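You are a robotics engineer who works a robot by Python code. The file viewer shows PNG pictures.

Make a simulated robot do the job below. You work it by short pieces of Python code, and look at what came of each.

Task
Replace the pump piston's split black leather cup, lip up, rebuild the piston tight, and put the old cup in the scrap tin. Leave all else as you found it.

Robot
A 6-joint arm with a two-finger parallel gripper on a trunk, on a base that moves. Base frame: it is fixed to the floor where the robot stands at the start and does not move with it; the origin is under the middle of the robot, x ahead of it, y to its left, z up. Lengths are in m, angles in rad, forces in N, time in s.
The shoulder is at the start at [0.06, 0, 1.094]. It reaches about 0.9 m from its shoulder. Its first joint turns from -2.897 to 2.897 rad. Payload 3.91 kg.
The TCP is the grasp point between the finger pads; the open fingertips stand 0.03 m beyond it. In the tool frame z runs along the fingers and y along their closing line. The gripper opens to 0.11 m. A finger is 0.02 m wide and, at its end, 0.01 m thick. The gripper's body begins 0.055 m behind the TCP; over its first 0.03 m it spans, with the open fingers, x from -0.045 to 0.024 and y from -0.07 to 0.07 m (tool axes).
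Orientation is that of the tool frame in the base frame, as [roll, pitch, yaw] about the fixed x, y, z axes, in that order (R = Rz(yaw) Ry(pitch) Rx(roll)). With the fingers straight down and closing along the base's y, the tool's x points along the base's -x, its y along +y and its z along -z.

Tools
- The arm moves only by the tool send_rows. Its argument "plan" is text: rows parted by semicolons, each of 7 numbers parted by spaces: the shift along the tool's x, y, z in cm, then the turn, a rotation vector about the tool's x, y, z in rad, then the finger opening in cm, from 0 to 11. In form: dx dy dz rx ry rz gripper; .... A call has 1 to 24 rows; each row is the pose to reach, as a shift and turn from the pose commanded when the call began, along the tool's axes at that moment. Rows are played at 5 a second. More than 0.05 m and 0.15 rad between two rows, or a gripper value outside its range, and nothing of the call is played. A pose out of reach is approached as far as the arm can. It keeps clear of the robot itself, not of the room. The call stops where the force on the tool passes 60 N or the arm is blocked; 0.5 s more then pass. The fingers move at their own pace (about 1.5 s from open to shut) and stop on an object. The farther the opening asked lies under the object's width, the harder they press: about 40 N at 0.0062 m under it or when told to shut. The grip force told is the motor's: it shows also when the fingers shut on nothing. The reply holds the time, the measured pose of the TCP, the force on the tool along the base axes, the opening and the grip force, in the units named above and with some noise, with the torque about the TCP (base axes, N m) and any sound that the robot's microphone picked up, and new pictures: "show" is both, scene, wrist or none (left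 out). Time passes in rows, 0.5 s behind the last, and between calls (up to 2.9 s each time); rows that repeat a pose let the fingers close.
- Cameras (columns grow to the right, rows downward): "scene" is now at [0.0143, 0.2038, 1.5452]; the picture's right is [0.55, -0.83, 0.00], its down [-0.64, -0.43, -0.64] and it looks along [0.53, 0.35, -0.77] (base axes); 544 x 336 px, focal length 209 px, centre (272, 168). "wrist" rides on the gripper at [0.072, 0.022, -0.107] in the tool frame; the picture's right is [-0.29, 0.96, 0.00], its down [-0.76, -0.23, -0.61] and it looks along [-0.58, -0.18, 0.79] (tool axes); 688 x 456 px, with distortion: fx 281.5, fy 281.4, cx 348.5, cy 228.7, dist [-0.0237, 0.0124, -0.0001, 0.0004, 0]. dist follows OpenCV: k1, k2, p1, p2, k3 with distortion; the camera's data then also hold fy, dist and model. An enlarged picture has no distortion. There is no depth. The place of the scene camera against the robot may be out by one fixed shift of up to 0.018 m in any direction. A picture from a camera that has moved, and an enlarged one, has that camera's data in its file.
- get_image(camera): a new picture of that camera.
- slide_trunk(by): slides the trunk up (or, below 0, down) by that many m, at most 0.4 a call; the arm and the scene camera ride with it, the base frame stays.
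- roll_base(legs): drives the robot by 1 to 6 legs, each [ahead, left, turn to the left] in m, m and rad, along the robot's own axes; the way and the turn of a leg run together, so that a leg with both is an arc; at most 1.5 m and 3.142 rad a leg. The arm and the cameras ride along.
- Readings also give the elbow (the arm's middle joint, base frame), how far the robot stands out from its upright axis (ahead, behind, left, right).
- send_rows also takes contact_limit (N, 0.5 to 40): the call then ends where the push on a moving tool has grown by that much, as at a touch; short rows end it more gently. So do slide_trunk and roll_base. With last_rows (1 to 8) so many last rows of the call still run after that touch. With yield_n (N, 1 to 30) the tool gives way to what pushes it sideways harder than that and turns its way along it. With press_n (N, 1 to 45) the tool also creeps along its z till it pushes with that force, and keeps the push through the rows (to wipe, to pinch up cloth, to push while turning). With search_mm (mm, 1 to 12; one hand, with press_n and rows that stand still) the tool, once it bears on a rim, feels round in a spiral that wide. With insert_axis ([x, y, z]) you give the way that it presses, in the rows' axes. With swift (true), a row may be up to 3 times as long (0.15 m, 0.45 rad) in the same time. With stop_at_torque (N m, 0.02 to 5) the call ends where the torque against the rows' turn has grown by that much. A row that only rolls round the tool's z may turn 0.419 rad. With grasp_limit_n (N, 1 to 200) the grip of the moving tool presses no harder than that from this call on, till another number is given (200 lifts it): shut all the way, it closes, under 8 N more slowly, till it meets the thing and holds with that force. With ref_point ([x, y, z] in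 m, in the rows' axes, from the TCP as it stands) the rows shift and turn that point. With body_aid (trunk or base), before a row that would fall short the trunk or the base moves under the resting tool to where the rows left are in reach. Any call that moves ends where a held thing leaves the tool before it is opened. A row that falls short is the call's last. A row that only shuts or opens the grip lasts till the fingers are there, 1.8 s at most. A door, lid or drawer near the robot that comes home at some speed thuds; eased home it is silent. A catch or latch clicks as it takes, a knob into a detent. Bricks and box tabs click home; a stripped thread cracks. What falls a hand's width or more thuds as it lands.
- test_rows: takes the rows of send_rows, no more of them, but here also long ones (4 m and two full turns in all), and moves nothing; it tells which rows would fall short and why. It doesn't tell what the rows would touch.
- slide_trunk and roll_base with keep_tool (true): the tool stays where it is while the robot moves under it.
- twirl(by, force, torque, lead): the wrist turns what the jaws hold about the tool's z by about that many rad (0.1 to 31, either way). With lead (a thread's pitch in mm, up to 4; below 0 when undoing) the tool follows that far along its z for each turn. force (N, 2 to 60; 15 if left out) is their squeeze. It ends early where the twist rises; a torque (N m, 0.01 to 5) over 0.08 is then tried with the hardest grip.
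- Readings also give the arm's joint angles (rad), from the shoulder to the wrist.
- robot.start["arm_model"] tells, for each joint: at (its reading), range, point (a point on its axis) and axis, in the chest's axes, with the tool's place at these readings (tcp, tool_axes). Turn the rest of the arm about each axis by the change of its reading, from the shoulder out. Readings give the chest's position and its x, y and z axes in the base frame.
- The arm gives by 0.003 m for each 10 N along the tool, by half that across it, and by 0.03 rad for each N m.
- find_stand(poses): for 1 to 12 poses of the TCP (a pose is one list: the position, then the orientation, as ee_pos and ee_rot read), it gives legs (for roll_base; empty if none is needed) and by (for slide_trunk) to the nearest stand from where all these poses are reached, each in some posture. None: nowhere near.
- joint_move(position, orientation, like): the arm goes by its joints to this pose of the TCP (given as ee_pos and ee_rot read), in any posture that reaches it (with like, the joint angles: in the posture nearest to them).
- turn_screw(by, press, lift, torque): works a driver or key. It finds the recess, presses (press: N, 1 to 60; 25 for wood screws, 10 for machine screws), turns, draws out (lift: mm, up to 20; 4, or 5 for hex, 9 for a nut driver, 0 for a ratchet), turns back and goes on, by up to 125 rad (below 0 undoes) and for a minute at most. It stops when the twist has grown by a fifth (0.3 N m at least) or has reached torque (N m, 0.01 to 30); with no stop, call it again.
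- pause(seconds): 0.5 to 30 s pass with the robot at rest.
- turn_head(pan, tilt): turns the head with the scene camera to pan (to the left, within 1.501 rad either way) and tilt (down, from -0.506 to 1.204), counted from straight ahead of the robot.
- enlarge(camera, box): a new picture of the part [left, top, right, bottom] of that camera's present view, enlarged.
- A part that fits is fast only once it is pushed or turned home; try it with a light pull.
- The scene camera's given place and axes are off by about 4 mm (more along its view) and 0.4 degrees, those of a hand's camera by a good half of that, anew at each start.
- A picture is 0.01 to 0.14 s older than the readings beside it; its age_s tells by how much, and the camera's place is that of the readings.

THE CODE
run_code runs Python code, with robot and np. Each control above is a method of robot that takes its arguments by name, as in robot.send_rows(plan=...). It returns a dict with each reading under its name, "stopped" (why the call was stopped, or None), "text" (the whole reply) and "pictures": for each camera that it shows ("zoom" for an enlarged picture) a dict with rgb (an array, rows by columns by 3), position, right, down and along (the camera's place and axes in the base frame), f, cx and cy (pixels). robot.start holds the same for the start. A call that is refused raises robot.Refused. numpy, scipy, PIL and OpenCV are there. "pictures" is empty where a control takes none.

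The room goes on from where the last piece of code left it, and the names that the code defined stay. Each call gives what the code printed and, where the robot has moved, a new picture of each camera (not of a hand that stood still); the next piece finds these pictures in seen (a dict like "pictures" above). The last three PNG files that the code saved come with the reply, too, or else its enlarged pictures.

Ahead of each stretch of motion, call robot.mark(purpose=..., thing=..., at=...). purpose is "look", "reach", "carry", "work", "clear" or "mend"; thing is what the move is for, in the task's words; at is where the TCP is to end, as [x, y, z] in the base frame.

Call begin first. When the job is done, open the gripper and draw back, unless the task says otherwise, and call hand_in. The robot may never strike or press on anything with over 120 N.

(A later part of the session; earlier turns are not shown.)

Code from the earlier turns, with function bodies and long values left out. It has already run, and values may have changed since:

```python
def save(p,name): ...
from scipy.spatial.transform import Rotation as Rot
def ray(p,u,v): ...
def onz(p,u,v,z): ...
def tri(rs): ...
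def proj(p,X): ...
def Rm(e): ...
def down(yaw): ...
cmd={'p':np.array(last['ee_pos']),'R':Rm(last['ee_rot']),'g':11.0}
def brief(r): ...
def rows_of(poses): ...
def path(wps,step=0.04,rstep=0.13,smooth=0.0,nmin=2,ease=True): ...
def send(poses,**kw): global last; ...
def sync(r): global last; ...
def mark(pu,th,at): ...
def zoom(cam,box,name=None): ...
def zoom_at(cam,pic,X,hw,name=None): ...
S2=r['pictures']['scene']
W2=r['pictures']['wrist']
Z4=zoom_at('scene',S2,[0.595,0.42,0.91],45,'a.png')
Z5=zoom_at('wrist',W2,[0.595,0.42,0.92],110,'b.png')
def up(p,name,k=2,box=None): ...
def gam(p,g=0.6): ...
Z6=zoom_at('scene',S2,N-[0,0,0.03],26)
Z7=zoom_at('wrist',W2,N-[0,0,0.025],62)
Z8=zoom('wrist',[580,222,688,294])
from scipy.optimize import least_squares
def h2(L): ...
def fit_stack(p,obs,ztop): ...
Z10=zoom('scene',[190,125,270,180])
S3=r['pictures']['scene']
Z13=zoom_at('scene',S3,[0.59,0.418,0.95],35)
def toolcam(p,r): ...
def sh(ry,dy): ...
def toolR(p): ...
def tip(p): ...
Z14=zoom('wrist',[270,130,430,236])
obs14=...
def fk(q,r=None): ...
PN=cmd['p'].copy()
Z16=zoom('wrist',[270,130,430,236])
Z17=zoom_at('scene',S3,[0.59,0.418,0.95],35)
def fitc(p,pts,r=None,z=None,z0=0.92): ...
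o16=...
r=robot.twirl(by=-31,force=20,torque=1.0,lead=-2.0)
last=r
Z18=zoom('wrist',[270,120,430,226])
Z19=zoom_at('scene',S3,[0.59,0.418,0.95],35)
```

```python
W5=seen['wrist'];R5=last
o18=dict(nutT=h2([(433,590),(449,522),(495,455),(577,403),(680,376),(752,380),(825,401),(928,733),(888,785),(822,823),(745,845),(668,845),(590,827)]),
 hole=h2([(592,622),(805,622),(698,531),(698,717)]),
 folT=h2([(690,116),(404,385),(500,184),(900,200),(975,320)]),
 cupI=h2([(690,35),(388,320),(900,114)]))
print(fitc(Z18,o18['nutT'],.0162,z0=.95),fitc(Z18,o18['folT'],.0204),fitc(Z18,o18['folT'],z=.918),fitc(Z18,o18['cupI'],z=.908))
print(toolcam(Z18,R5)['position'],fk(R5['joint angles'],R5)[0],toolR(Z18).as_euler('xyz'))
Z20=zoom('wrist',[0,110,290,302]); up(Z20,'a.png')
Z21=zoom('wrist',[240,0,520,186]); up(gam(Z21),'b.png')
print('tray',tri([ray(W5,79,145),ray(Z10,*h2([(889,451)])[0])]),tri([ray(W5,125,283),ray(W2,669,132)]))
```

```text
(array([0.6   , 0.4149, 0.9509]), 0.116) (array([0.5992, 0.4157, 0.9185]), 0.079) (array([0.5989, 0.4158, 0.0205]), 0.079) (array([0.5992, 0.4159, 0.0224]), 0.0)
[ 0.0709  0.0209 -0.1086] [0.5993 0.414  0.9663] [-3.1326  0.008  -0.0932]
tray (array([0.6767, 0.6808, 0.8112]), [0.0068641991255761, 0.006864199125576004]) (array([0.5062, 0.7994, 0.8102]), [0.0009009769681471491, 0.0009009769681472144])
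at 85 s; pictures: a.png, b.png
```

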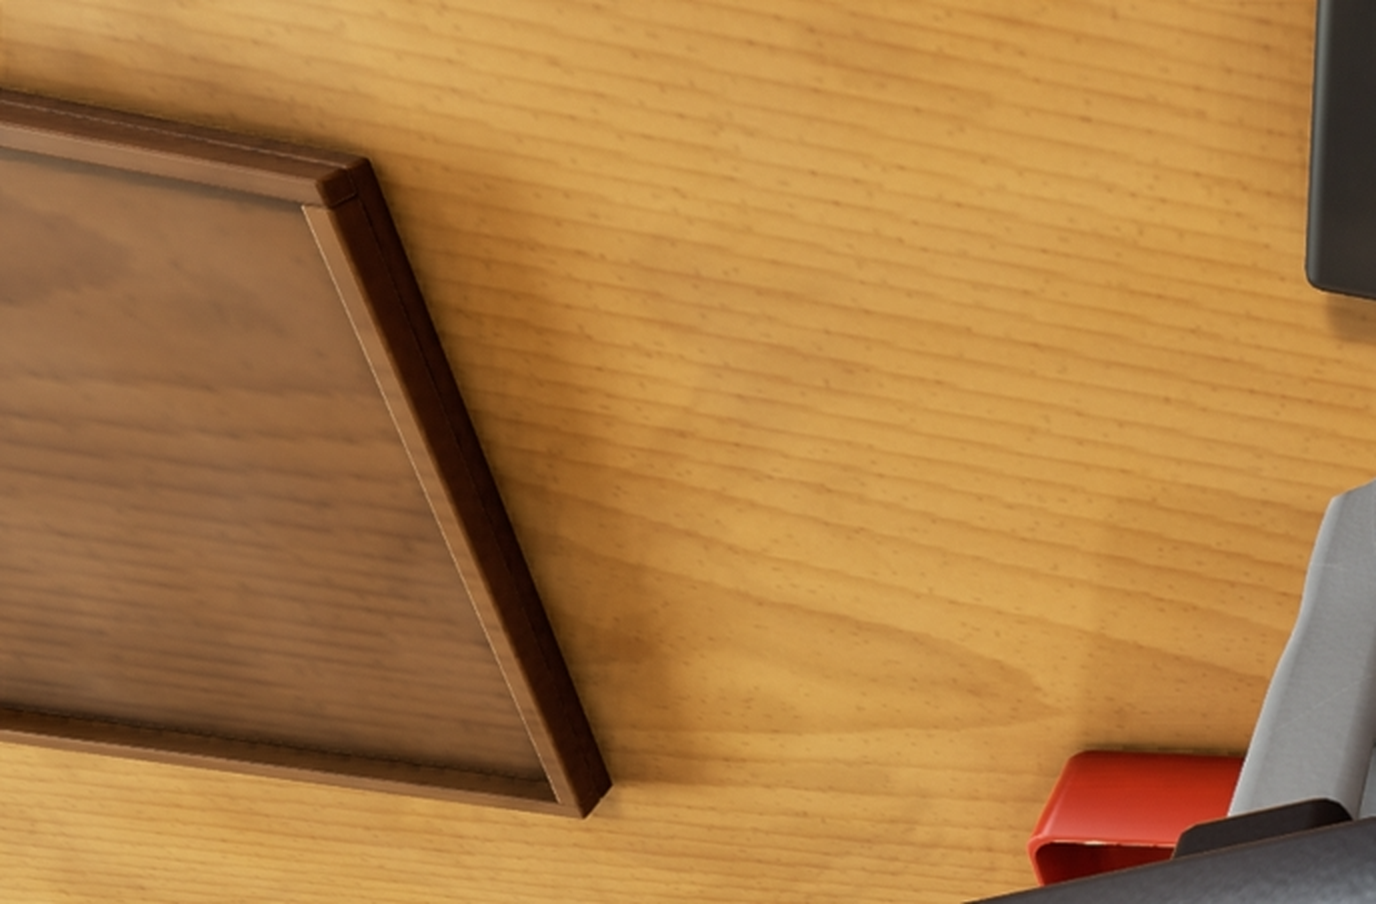

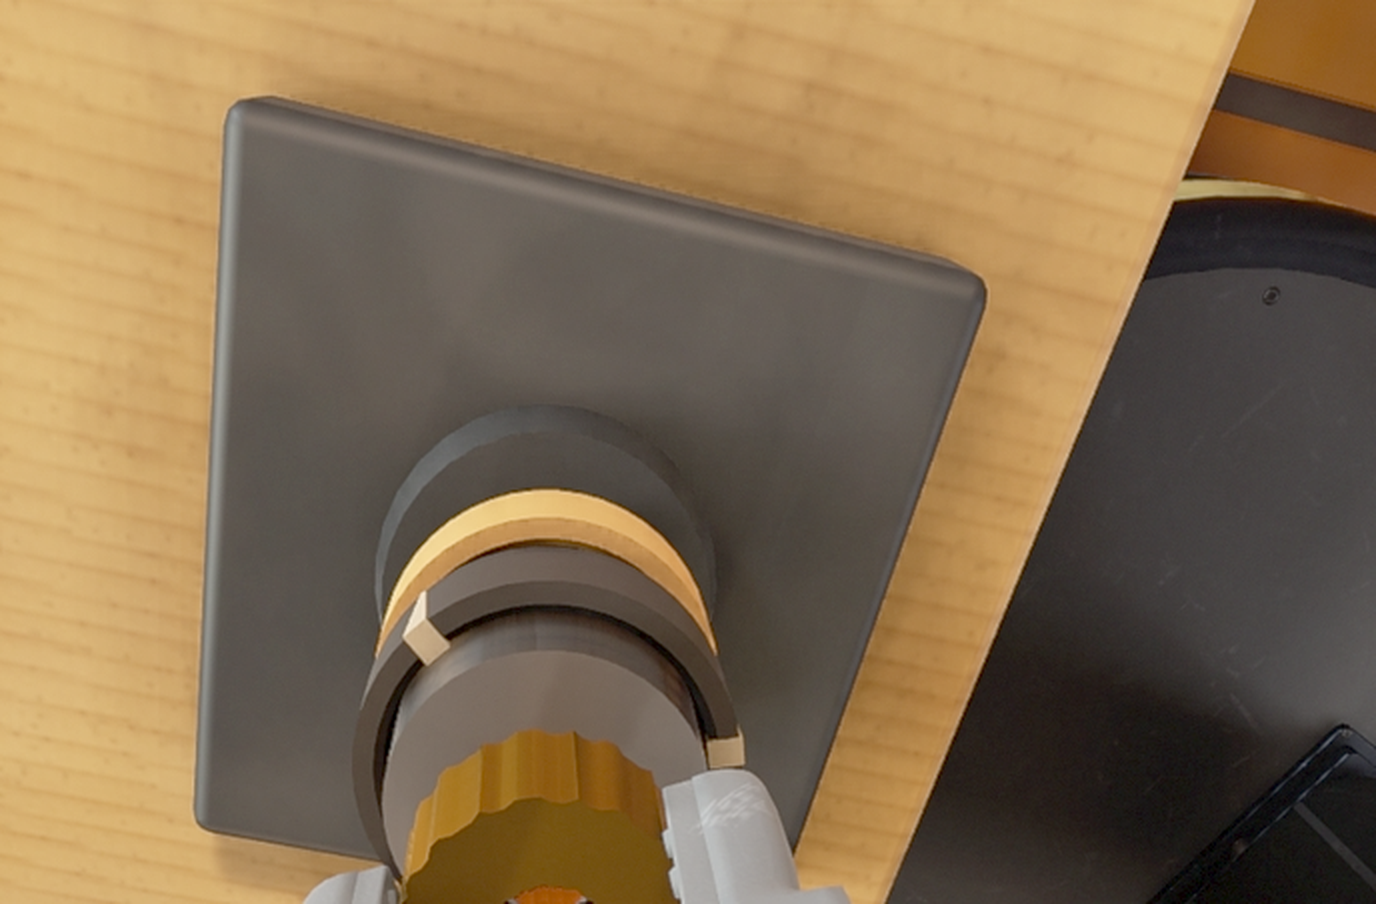

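```python
Z22=zoom_at('scene',S3,[0.588,0.416,0.965],20); up(gam(Z22),'a.png')
T18=dict(Z18); Rr=toolR(Z18).inv(); T18['position']=np.zeros(3)
for k in('right','down','along'): T18[k]=Rr.apply(Z18[k])
print('nut rel cam',Rr.apply(np.array([0.6,0.4149,0.9509])-Z18['position']))
for z in (0.128,0.132,0.136,0.14): print(z,[onz(T18,*q,z) for q in h2([(900,361),(410,496)])])
```

```text
nut rel cam [-0.0699 -0.0195  0.1242]
0.128 [array([-0.0586, -0.0042,  0.128 ]), array([-0.0584, -0.034 ,  0.128 ])]
0.132 [array([-0.0604, -0.0043,  0.132 ]), array([-0.0603, -0.035 ,  0.132 ])]
0.136 [array([-0.0622, -0.0044,  0.136 ]), array([-0.0621, -0.0361,  0.136 ])]
0.14 [array([-0.0641, -0.0046,  0.14  ]), array([-0.0639, -0.0372,  0.14  ])]
at 85 s; pictures: a.png
```

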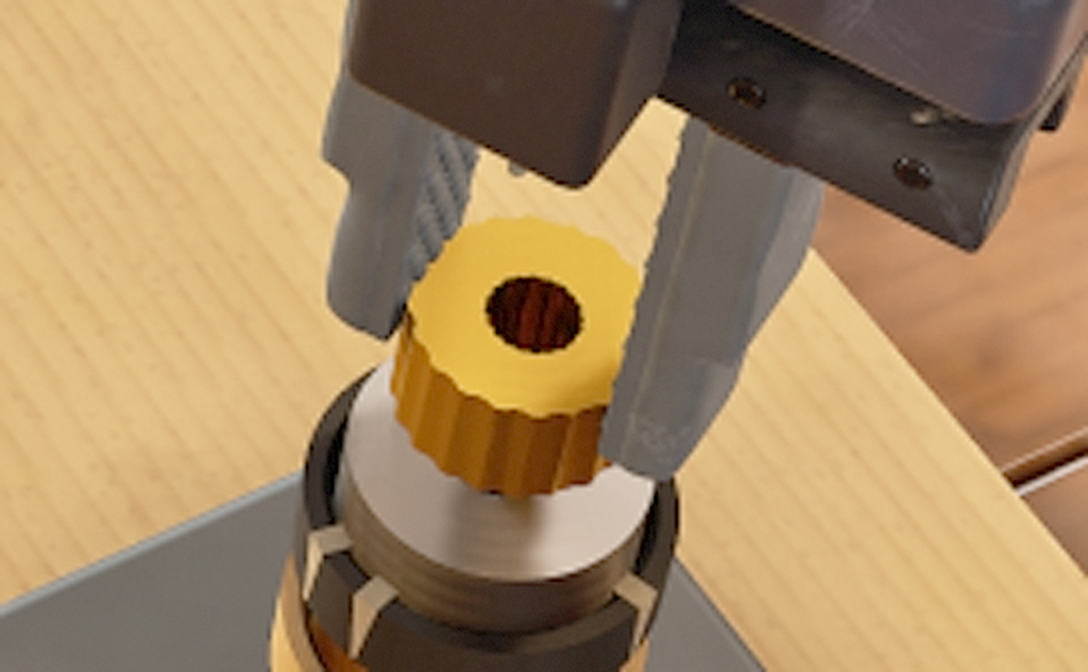

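```python
NT=np.array([0.6,0.4149,0.9509])
o,d=ray(Z22,*h2([(534,313)])[0])
off=(NT-o)-d*((NT-o)@d); print('scene offset',off)
Zc=dict(Z22); Zc['position']=np.array(Z22['position'])+off
for dz in (0.004,0.007,0.010,0.014):
    pts=[Rr.apply(onz(Zc,*q,0.9509-dz)-Z18['position']) for q in h2([(389,340),(601,459)])]
    print(dz,pts)
print('nut bottom',[fitc(Zc,h2([(391,390),(440,470),(510,496),(580,484)]),.0162,z0=.93)], 'top',fitc(Zc,h2([(407,300),(525,215),(535,418),(600,405),(440,385),(600,240)]),z=.9509))
print('fol',fitc(Zc,h2([(346,440),(400,545),(510,580),(600,552),(650,490)]),z=.9185))
```

```text
scene offset [-0.0011 -0.0054 -0.0017]
0.004 [array([-0.0815, -0.034 ,  0.1285]), array([-0.0829, -0.0023,  0.1282])]
0.007 [array([-0.0793, -0.0347,  0.1315]), array([-0.0807, -0.0029,  0.1312])]
0.01 [array([-0.0771, -0.0355,  0.1344]), array([-0.0786, -0.0035,  0.1342])]
0.014 [array([-0.0742, -0.0365,  0.1384]), array([-0.0757, -0.0043,  0.1382])]
nut bottom [(array([0.6101, 0.4177, 0.9181]), 0.062)] top (array([0.5993, 0.4153, 0.0164]), 0.335)
fol (array([0.6003, 0.4157, 0.0204]), 0.3)
at 85 s; pictures: none, as the robot has not moved
```

```python
DC=np.array([-0.0022,-0.0035,0.005]);FOFF=np.array([-0.070,-0.0195,0.132])
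def cw(p):
    q=dict(p); q['position']=np.array(p['position'])+toolR(p).apply(DC); return q
H=lambda u,v:h2([(u,v)])[0]
print('tray NL top',tri([ray(cw(Z20),*H(585,818)),ray(cw(W2),*H(1338,265))]))
print('tray NL bot',tri([ray(cw(Z20),*H(611,785)),ray(cw(W2),*H(1320,258))]))
# scene camera offset from shared points
pairs=[((Z10,H(372,638)),[(Z20,H(585,818)),(W2,H(1338,265))]),((Z10,H(380,660)),[(Z20,H(611,785)),(W2,H(1320,258))]),
 ((Z10,H(889,451)),[(Z20,H(316,180))]),((Z10,H(889,473)),[(Z20,H(367,158))]),
 ((Z10,H(184,189)),[(Z8,H(1252,455))]),((Z10,H(361,211)),[(Z8,H(719,458))]),
 ((Z22,H(534,313)),[(Z18,H(698,624))]),((Z6,H(567,238)),[(Z7,H(672,600)),(Z14,H(700,592))]),
 ((Z13,H(181,491)),[(Z21,H(197,825)),(Z5,(573,157))]),((Z4,(386,258)),[(Z21,H(986,288)),(Z5,(104,104))]),
 ((Z4,(491,278)),[(W2,H(424,218))])]
def cs(p,x):
    q=dict(p); R=Rot.from_rotvec(x[3:]); q['position']=np.array(p['position'])+x[:3]
    for k in('right','down','along'): q[k]=R.apply(p[k])
    return q
def res(x,pr=False):
    o=[]
    for (ps,uv),ws in pairs:
        rs=[ray(cs(ps,x),*uv)]+[ray(cw(w),*q) for w,q in ws]; X,e=tri(rs)
        if pr: print(X,np.round(e,4))
        for oo,d in rs: o+=list(np.cross(X-oo,d)/0.001)
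    return np.r_[o,x[:3]/0.008,x[3:]/0.007]
s=least_squares(res,np.zeros(6)); SX=s.x; print(SX); res(SX,True)
S2c=cs(S2,SX)
Z23=zoom('scene',[200,185,270,240]); up(Z23,'a.png')
sync(R5); cmd['g']=2.5
for xy in ([0.665,0.745],[0.60,0.785]):
    print(robot.test_rows(plan=rows_of([([*xy,0.95],down(0.0),2.5),([*xy,0.84],down(0.0),2.5)]))['text'])
```

```text
tray NL top (array([0.5108, 0.7843, 0.8173]), [0.0014234559245207932, 0.0014234559245207886])
tray NL bot (array([0.5104, 0.7862, 0.8036]), [0.0013167791171978381, 0.0013167791171979093])
[ 0.0033  0.0001 -0.0117 -0.0041  0.0019  0.0007]
[0.5098 0.7889 0.8141] [0.0006 0.0015 0.0019]
[0.5097 0.7889 0.8016] [0.0003 0.0014 0.0015]
[0.6723 0.6762 0.8158] [0.0011 0.0011]
[0.6721 0.6767 0.8028] [0.0009 0.0009]
[0.656  1.0042 0.8108] [0.0003 0.0003]
[0.6736 0.9244 0.82  ] [0.0008 0.0008]
[0.5985 0.418  0.946 ] [0.0007 0.0007]
[0.5975 0.4163 0.9348] [0.0009 0.0004 0.0008]
[0.5816 0.4978 0.8259] [0.0001 0.0017 0.0018]
[0.6144 0.3384 0.8292] [0.0009 0.0014 0.002 ]
[0.6493 0.2742 0.8059] [0.0006 0.0006]
every row is in reach
every row is in reach
at 85 s; pictures: scene, wrist, a.png
```

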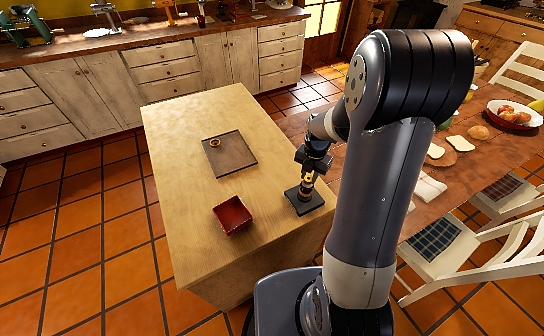

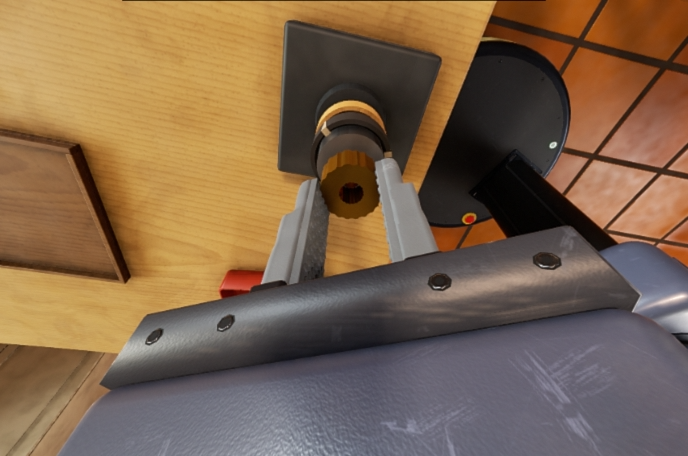

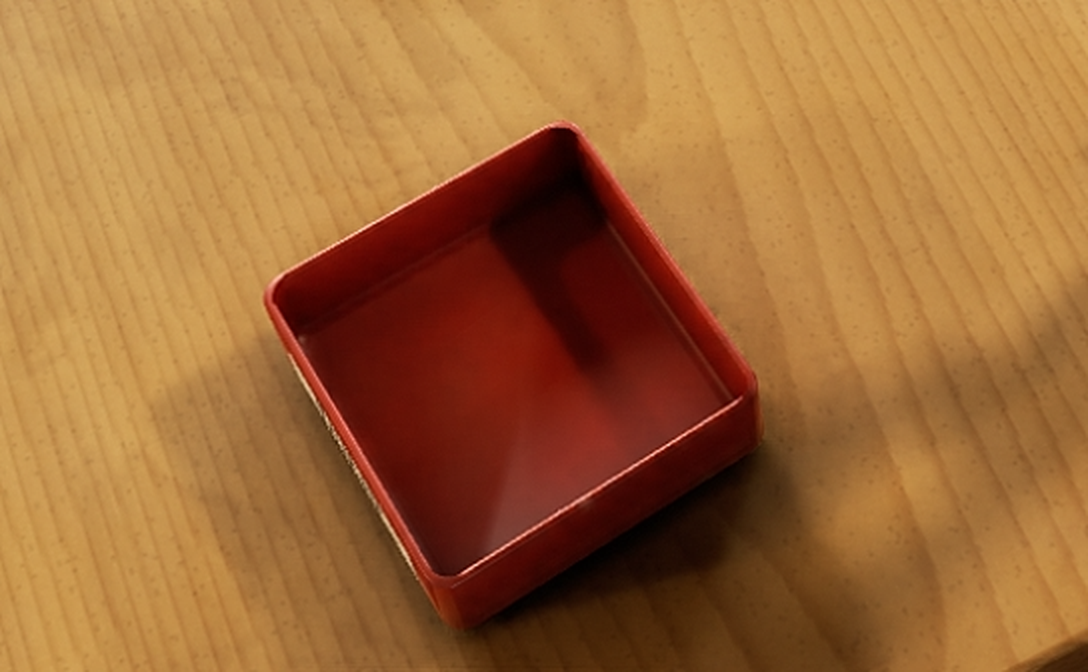

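```python
NS=np.array([0.6636,0.7427]);Y1=-0.09
mark('carry','piston nut',[*NS,0.845])
p0=cmd['p'].copy()
r=send(path([(p0+[0,0,0.012],cmd['R'],2.5),(p0+[0.002,0.01,0.03],down(Y1),2.5),([0.63,0.58,0.98],down(Y1),2.5),([*NS,0.89],down(Y1),2.5),([*NS,0.855],down(Y1),2.5)],step=0.033,smooth=0.6))
r=send(path([([*NS,0.838],down(Y1),2.5)],step=0.002,ease=False),contact_limit=3,show='both')
print(r['text'])
Z24=zoom('wrist',[240,90,460,236]); up(gam(Z24),'a.png')
```

```text
stop: None | pos [0.6634, 0.7431, 0.8551] rot [3.141, 0.0, -0.084] F [-0.1, -0.2, -1.1] T [-0.01, -0.01, 0.0] w 0.0291 gf 23.8 q [-0.307, 1.384, 0.0, 0.492, 0.0, 1.267, -2.147]
stop: stopped in row 7: the force on the tool changed by as much as was asked; the commanded pose now lies on the row's line, as far along as the tool got | pos [0.6636, 0.7426, 0.8455] rot [3.141, -0.001, -0.084] F [0.5, 1.0, 0.3] T [0.02, -0.01, 0.0] w 0.0291 gf 24.0 q [-0.307, 1.4, 0.0, 0.487, 0.0, 1.253, -2.147]
clock: 90.4
ee_pos: [0.6636, 0.7426, 0.8455]
ee_rot: [3.141, -0.001, -0.084]
force: [0.5, 1.0, 0.3]
torque: [0.02, -0.01, 0.0]
gripper_width: 0.0291
grip_force: 24.0
joint angles: [-0.307, 1.4, 0.0, 0.487, 0.0, 1.253, -2.147]
elbow: [0.4723, 0.4957, 1.1856]
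joints allow a turn about the tool's z of: [5.061, -0.873]
trunk travel left (down, up): [-0.534, 0.056]
robot x, y, heading: [0.2079, 0.1851, 0.603]
stands out: [0.757, 0.296, 0.296, 0.296]
chest position: [0.2068, 0.1849, 1.0945]
chest axes: [[0.8238, 0.5669, -0.0014], [-0.5669, 0.8238, -0.001], [0.0006, 0.0016, 1.0]]
head pan, tilt: [-0.099, 0.878]
stopped in row 7: the force on the tool changed by as much as was asked; the commanded pose now lies on the row's line, as far along as the tool got
at 90 s; pictures: scene, wrist, a.png
```

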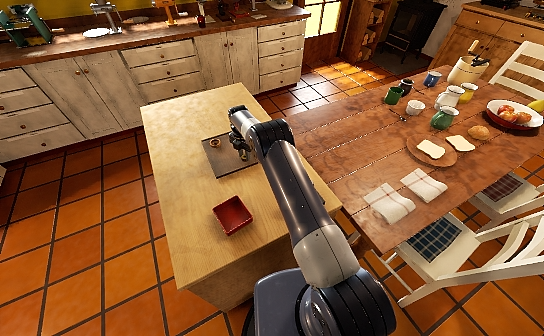

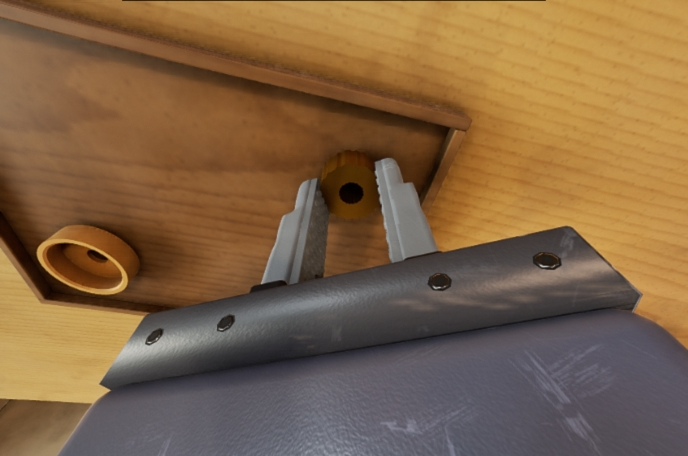

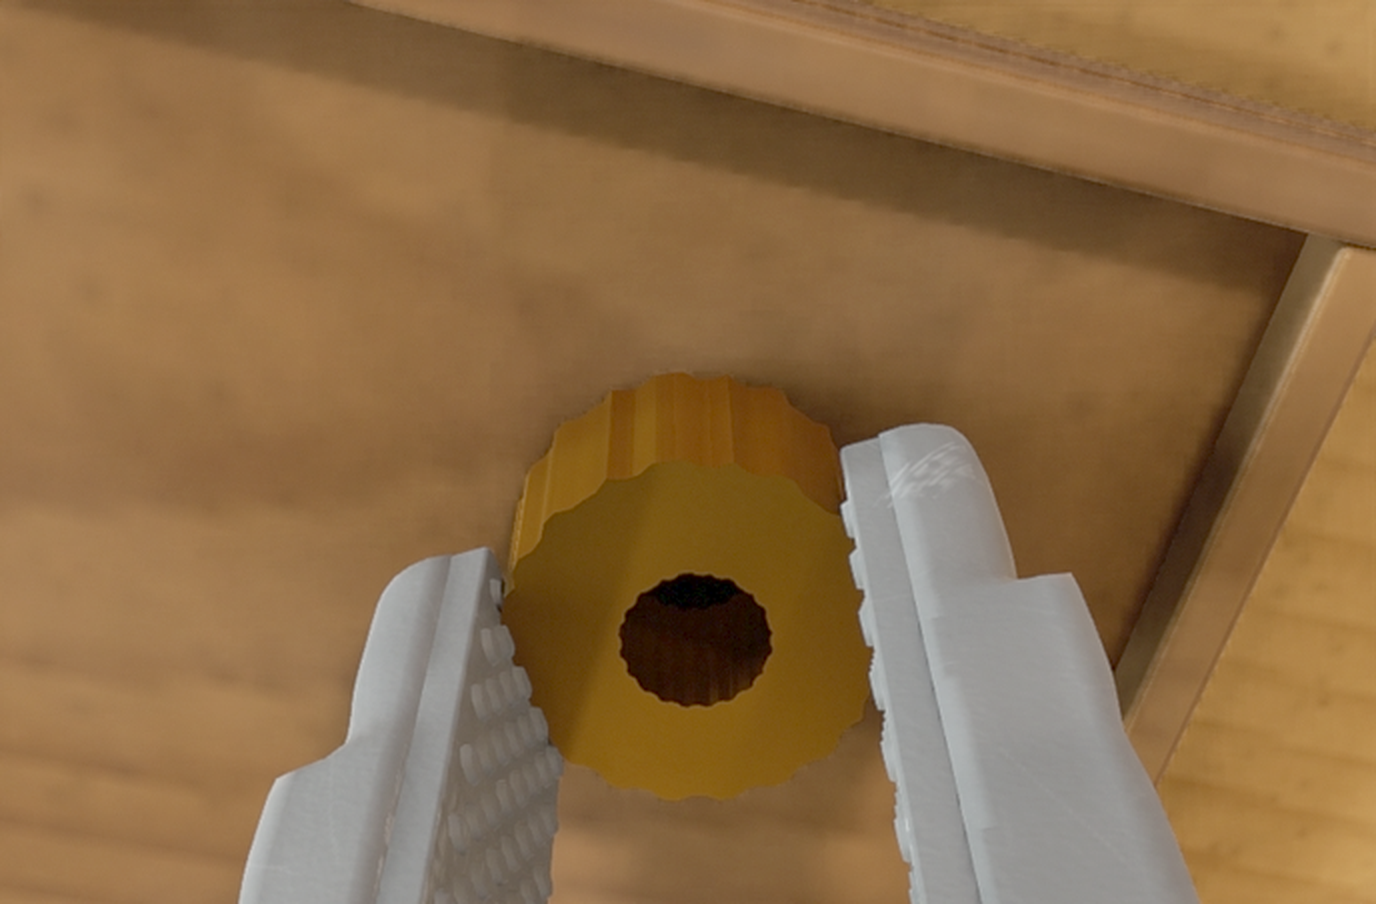

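```python
RN=last; W6=r['pictures']['wrist']
Z25=zoom('wrist',[15,210,165,310]); up(Z25,'a.png')
p0=cmd['p'].copy()
mark('clear','piston nut',p0+[0,0,0.03])
r=send([(p0,cmd['R'],4.2)])
AX=np.array([0.599,0.4165])
mark('reach','piston follower plate',[*AX,0.938])
r=send(path([(p0+[0,0,0.04],down(Y1),4.6),([0.635,0.60,0.98],down(Y1),5.2),([*(AX+[0.003,0.02]),0.995],down(Y1),5.2),([*AX,0.97],down(Y1),5.2),([*AX,0.939],down(Y1),5.2)],step=0.033,smooth=0.6),show='wrist')
R6=r
Z26=zoom('wrist',[260,120,440,240]); up(gam(Z26),'b.png')
Z27=zoom_at('scene',S3,[0.59,0.418,0.94],30); up(gam(Z27),'c.png')
```

```text
stop: None | pos [0.6635, 0.7424, 0.8454] rot [3.14, -0.001, -0.084] F [0.3, -1.5, -0.4] T [-0.03, 0.0, 0.01] w 0.0421 gf 0.0 q [-0.307, 1.401, 0.0, 0.487, 0.0, 1.255, -2.147]
stop: None | pos [0.5966, 0.4164, 0.942] rot [-3.141, -0.003, -0.09] F [0.5, -0.4, 0.6] T [0.01, -0.01, 0.02] w 0.0529 gf 0.0 q [0.079, 0.609, 0.0, 1.772, -0.002, 0.759, -2.525]
at 95 s; pictures: scene, wrist, a.png, b.png, c.png
```

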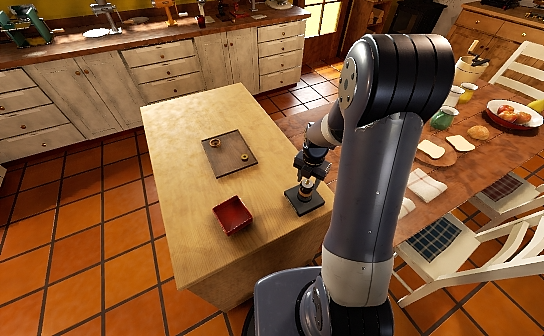

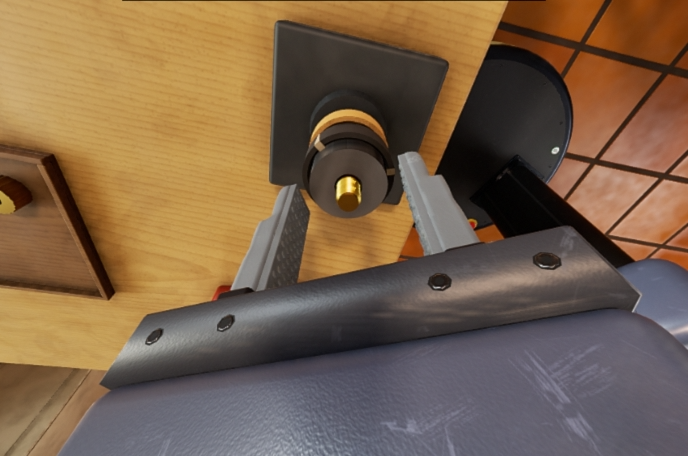

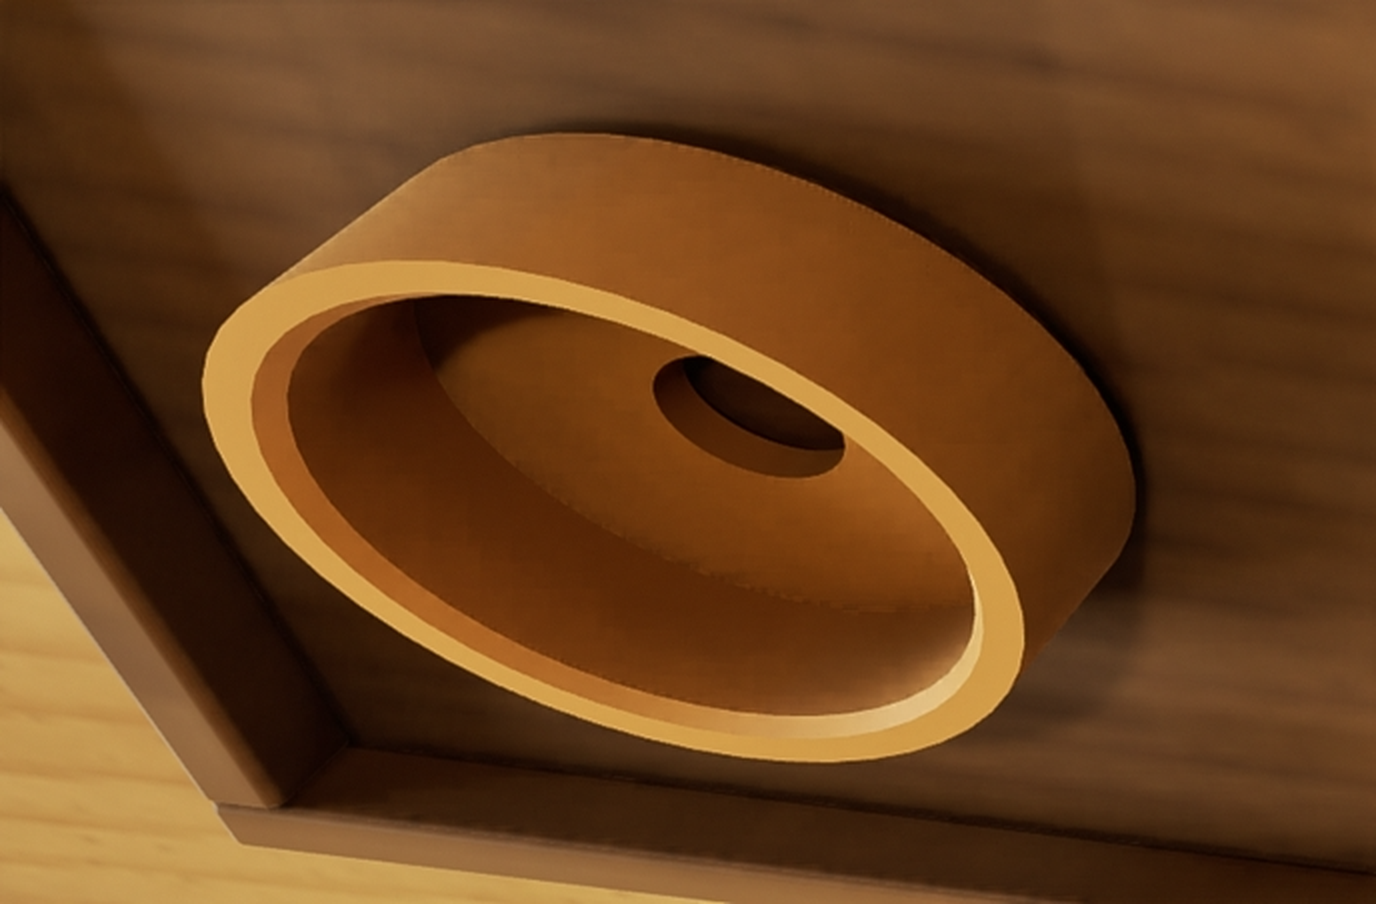

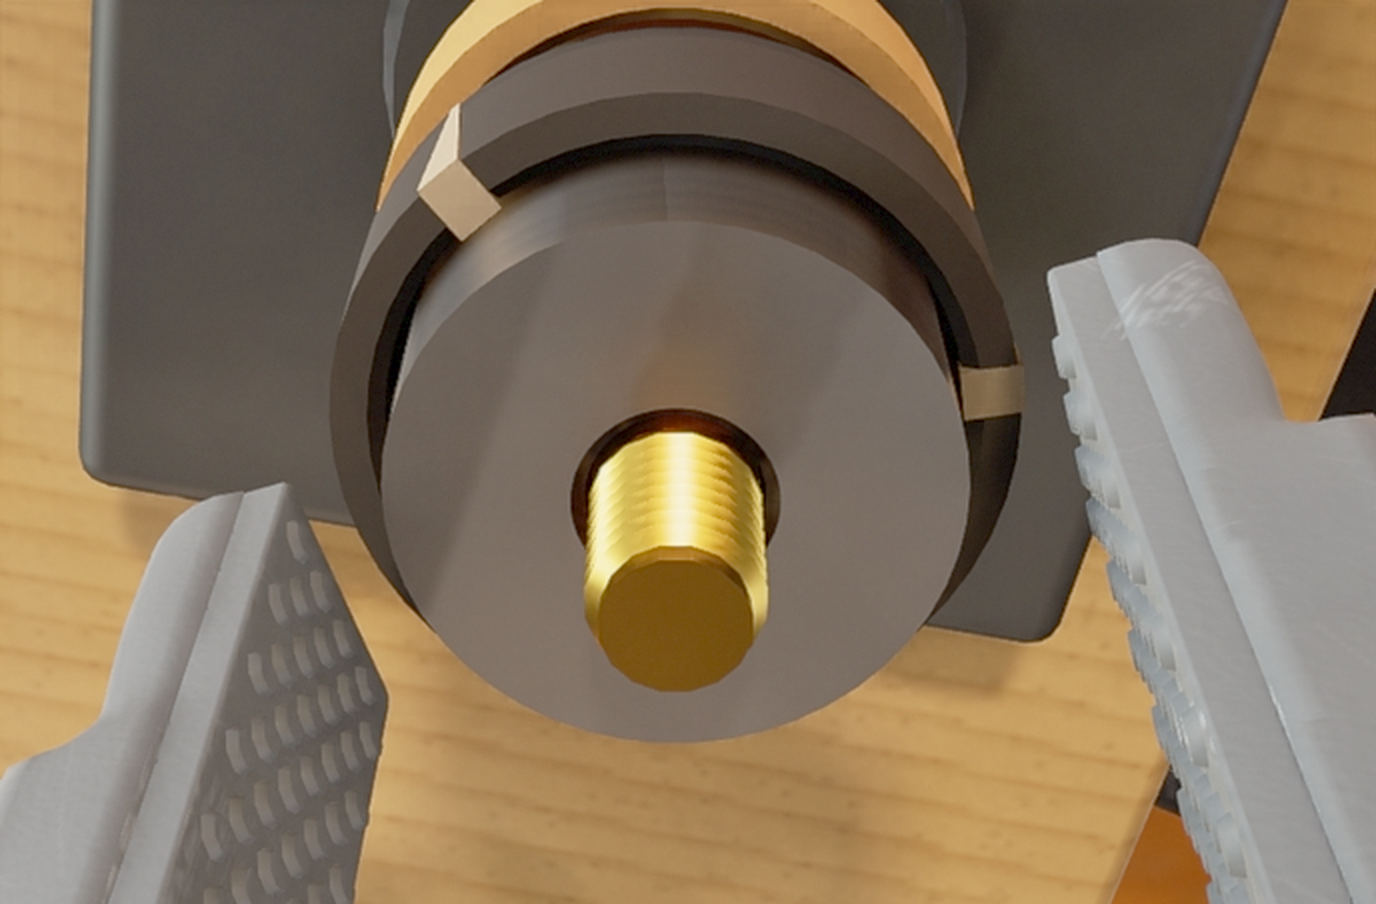

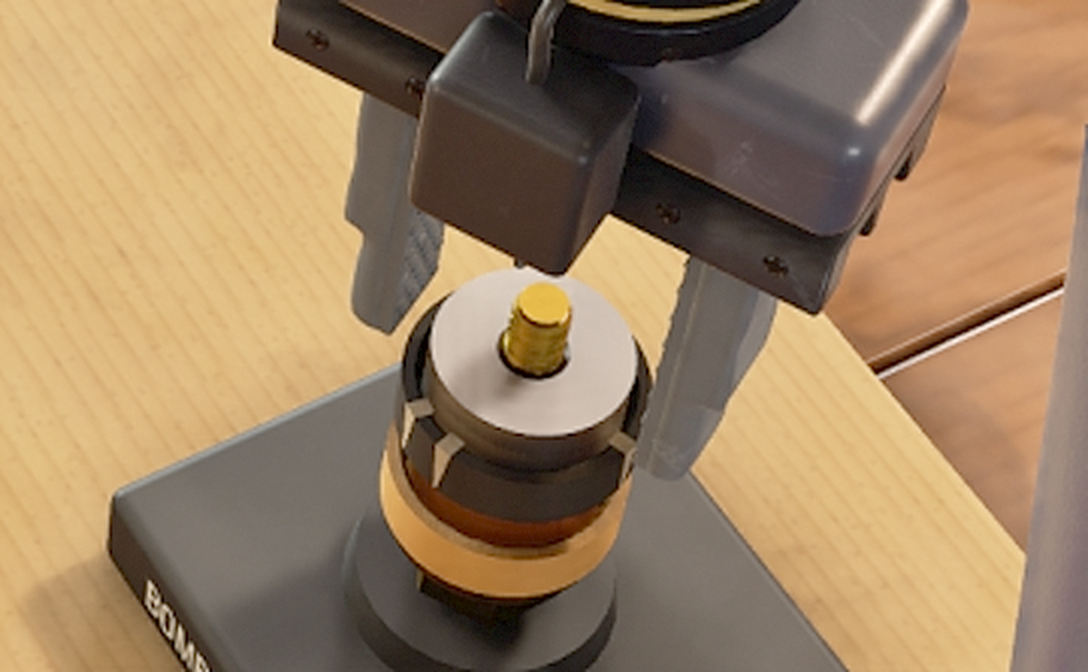

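```python
def tipc(p): return np.array(p['position'])+toolR(p).apply(FOFF+DC)
C26=cw(Z26)
f=fitc(C26,h2([(676,220),(381,500),(970,500),(675,743),(430,627),(927,622),(480,282),(870,282)]),.0204); print('fol',f,'tip',tipc(Z26))
zf=f[0][2]
print('hole',fitc(C26,h2([(570,495),(781,495),(676,407),(600,434),(752,434)]),z=zf))
print('stud',fitc(C26,h2([(597,625),(755,625),(676,559),(676,692)]),z=zf+0.016))
print('cupT',fitc(C26,h2([(676,92),(330,410),(1021,440),(370,555),(980,552),(880,155),(520,127)]),.025))
C25=cw(Z25)
print('new top',fitc(C25,h2([(202,385),(400,260),(700,328),(900,440),(1025,640),(830,762),(500,683),(300,553)]),.025,z0=.82))
for z in (0.821,0.823):
  print('new top',fitc(C25,h2([(202,385),(400,260),(700,328),(900,440),(1025,640),(830,762),(500,683),(300,553)]),z=z))
print('new bot',fitc(C25,h2([(580,132),(800,178),(1000,292),(1135,490)]),z=.807))
print('new hole',fitc(C25,h2([(653,388),(795,478),(845,442),(700,356),(710,455)]),z=.811))
```

```text
fol (array([0.5986, 0.4185, 0.9135]), 0.078) tip [0.597  0.4175 0.9109]
hole (array([0.5987, 0.4185, 0.0073]), 0.039)
stud (array([0.5986, 0.4185, 0.005 ]), 0.027)
cupT (array([0.5989, 0.4185, 0.9042]), 0.085)
new top (array([0.6732, 0.9236, 0.8224]), 0.18)
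new top (array([0.6725, 0.9259, 0.0253]), 0.182)
new top (array([0.6734, 0.9227, 0.0249]), 0.179)
new bot (array([0.6726, 0.9264, 0.0256]), 0.049)
new hole (array([0.6734, 0.9232, 0.0062]), 0.053)
at 95 s; pictures: none, as the robot has not moved
```

```python
sync(R6)
tg=cmd['p']+[0.0016,0.001,-0.0055]
mark('reach','piston follower plate',tg)
r=send([(tg+[0,0,0.002],down(Y1),4.9),(tg,down(Y1),4.5),(tg,down(Y1),3.3)],show='wrist')
RF0=r; Z28=zoom('wrist',[260,120,440,240]); up(gam(Z28),'a.png')
if 0.036<r['gripper_width']<0.042:
    mark('carry','piston follower plate',[0.606,0.783,0.851])
    r=send(path([(tg+[0,0,0.05],down(Y1),3.3)],step=0.012),show='wrist')
    RF1=r; Z29=zoom('wrist',[250,100,450,232]); up(gam(Z29),'b.png')
    Z30=zoom_at('scene',S3,[0.59,0.418,0.94],30); up(gam(Z30),'c.png')
```

```text
stop: None | pos [0.5989, 0.4167, 0.9337] rot [-3.141, 0.003, -0.092] F [-1.0, -1.4, 2.3] T [-0.12, 0.01, -0.03] w 0.0405 gf 38.8 q [0.08, 0.63, 0.0, 1.765, 0.005, 0.749, -2.531]
stop: None | pos [0.6013, 0.4181, 0.985] rot [-3.139, 0.003, -0.092] F [-0.2, 0.5, -2.3] T [0.01, 0.0, -0.02] w 0.0405 gf 39.3 q [0.079, 0.524, 0.0, 1.731, 0.007, 0.885, -2.531]
at 99 s; pictures: scene, wrist, a.png, b.png, c.png
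```

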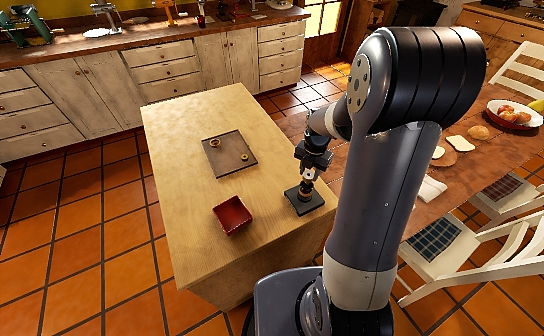

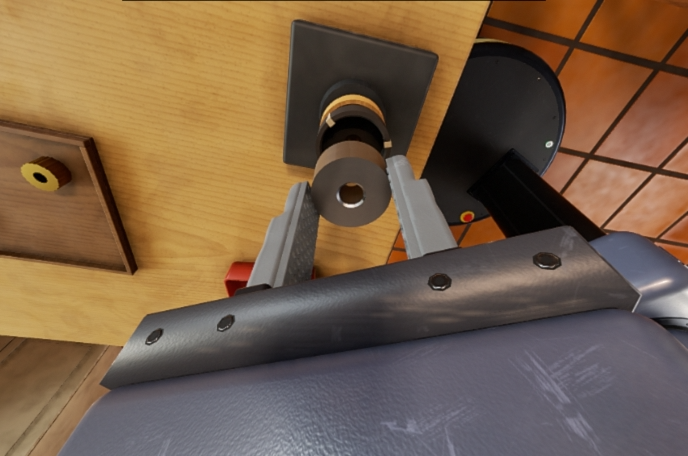

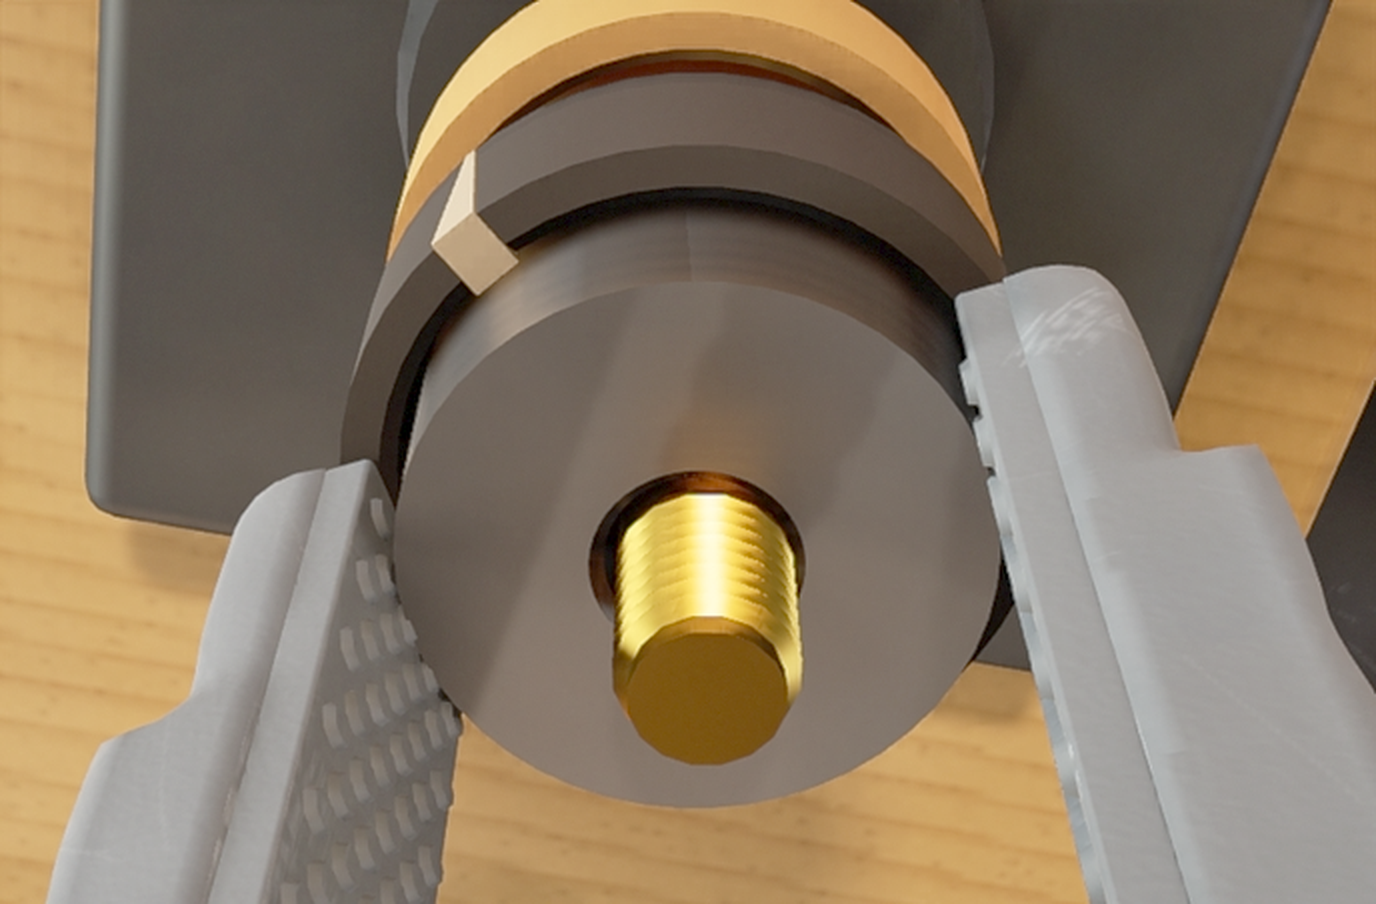

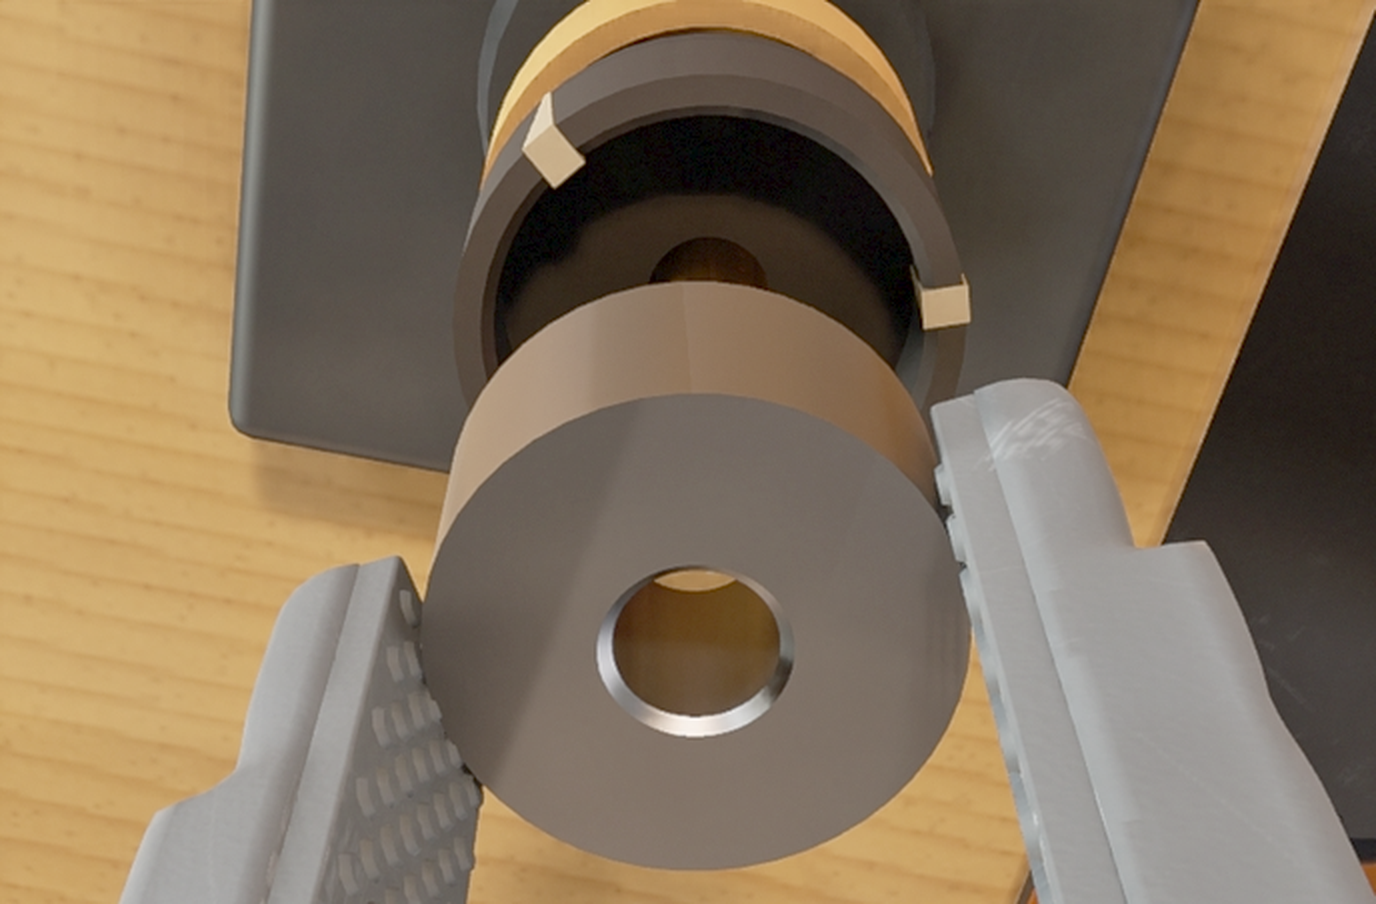

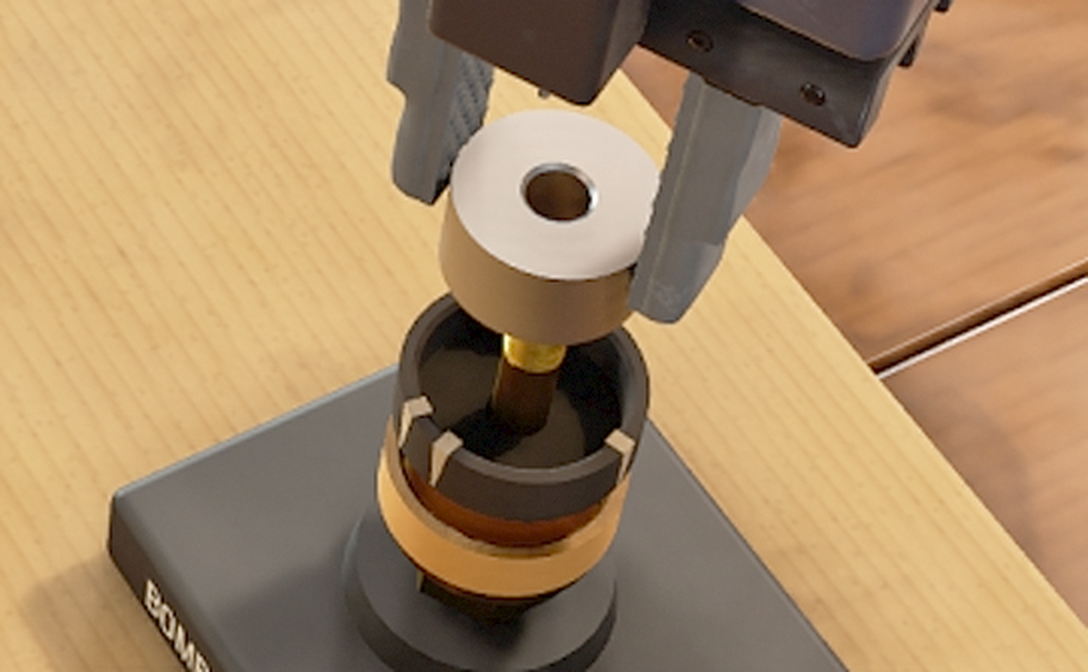

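```python
def send(poses,**kw):
    global last
    same=(cmd['R'].inv()*poses[-1][1]).magnitude()<1e-4
    r=robot.send_rows(plan=rows_of(poses),**kw); last=r
    if r['stopped'] is None and 'press_n' not in kw and 'yield_n' not in kw:
        cmd['p'],cmd['R'],cmd['g']=np.array(poses[-1][0],float),poses[-1][1],poses[-1][2]
    else:
        cmd['p'],cmd['g']=np.array(r['ee_pos']),poses[-1][2]
        if not same or 'yield_n' in kw: cmd['R']=Rm(r['ee_rot'])
    brief(r); return r
FS=np.array([0.603,0.783]); cmd['p']=np.array([0.600,0.4175,0.9855])
p0=cmd['p'].copy()
r=send(path([(p0+[0,0.03,0.008],down(Y1),3.3),([0.60,0.60,0.975],down(Y1),3.3),([*FS,0.895],down(Y1),3.3),([*FS,0.857],down(Y1),3.3)],step=0.033,smooth=0.6))
r=send(path([([*FS,0.842],down(Y1),3.3)],step=0.002,ease=False),contact_limit=3,show='both')
RF2=r
Z31=zoom('wrist',[240,90,460,236]); up(gam(Z31),'a.png')
```

```text
stop: None | pos [0.6049, 0.7824, 0.8557] rot [-3.139, 0.002, -0.092] F [-0.5, 0.3, -2.6] T [0.0, 0.01, 0.0] w 0.0405 gf 39.8 q [-0.414, 1.372, 0.0, 0.517, 0.005, 1.25, -2.035]
stop: stopped in row 7: the force on the tool changed by as much as was asked; the commanded pose now lies on the row's line, as far along as the tool got | pos [0.6023, 0.7834, 0.8472] rot [-3.141, 0.003, -0.092] F [-0.3, 0.0, -2.2] T [0.03, 0.03, 0.01] w 0.0405 gf 38.9 q [-0.415, 1.389, 0.0, 0.504, 0.005, 1.246, -2.033]
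at 105 s; pictures: scene, wrist, a.png
```

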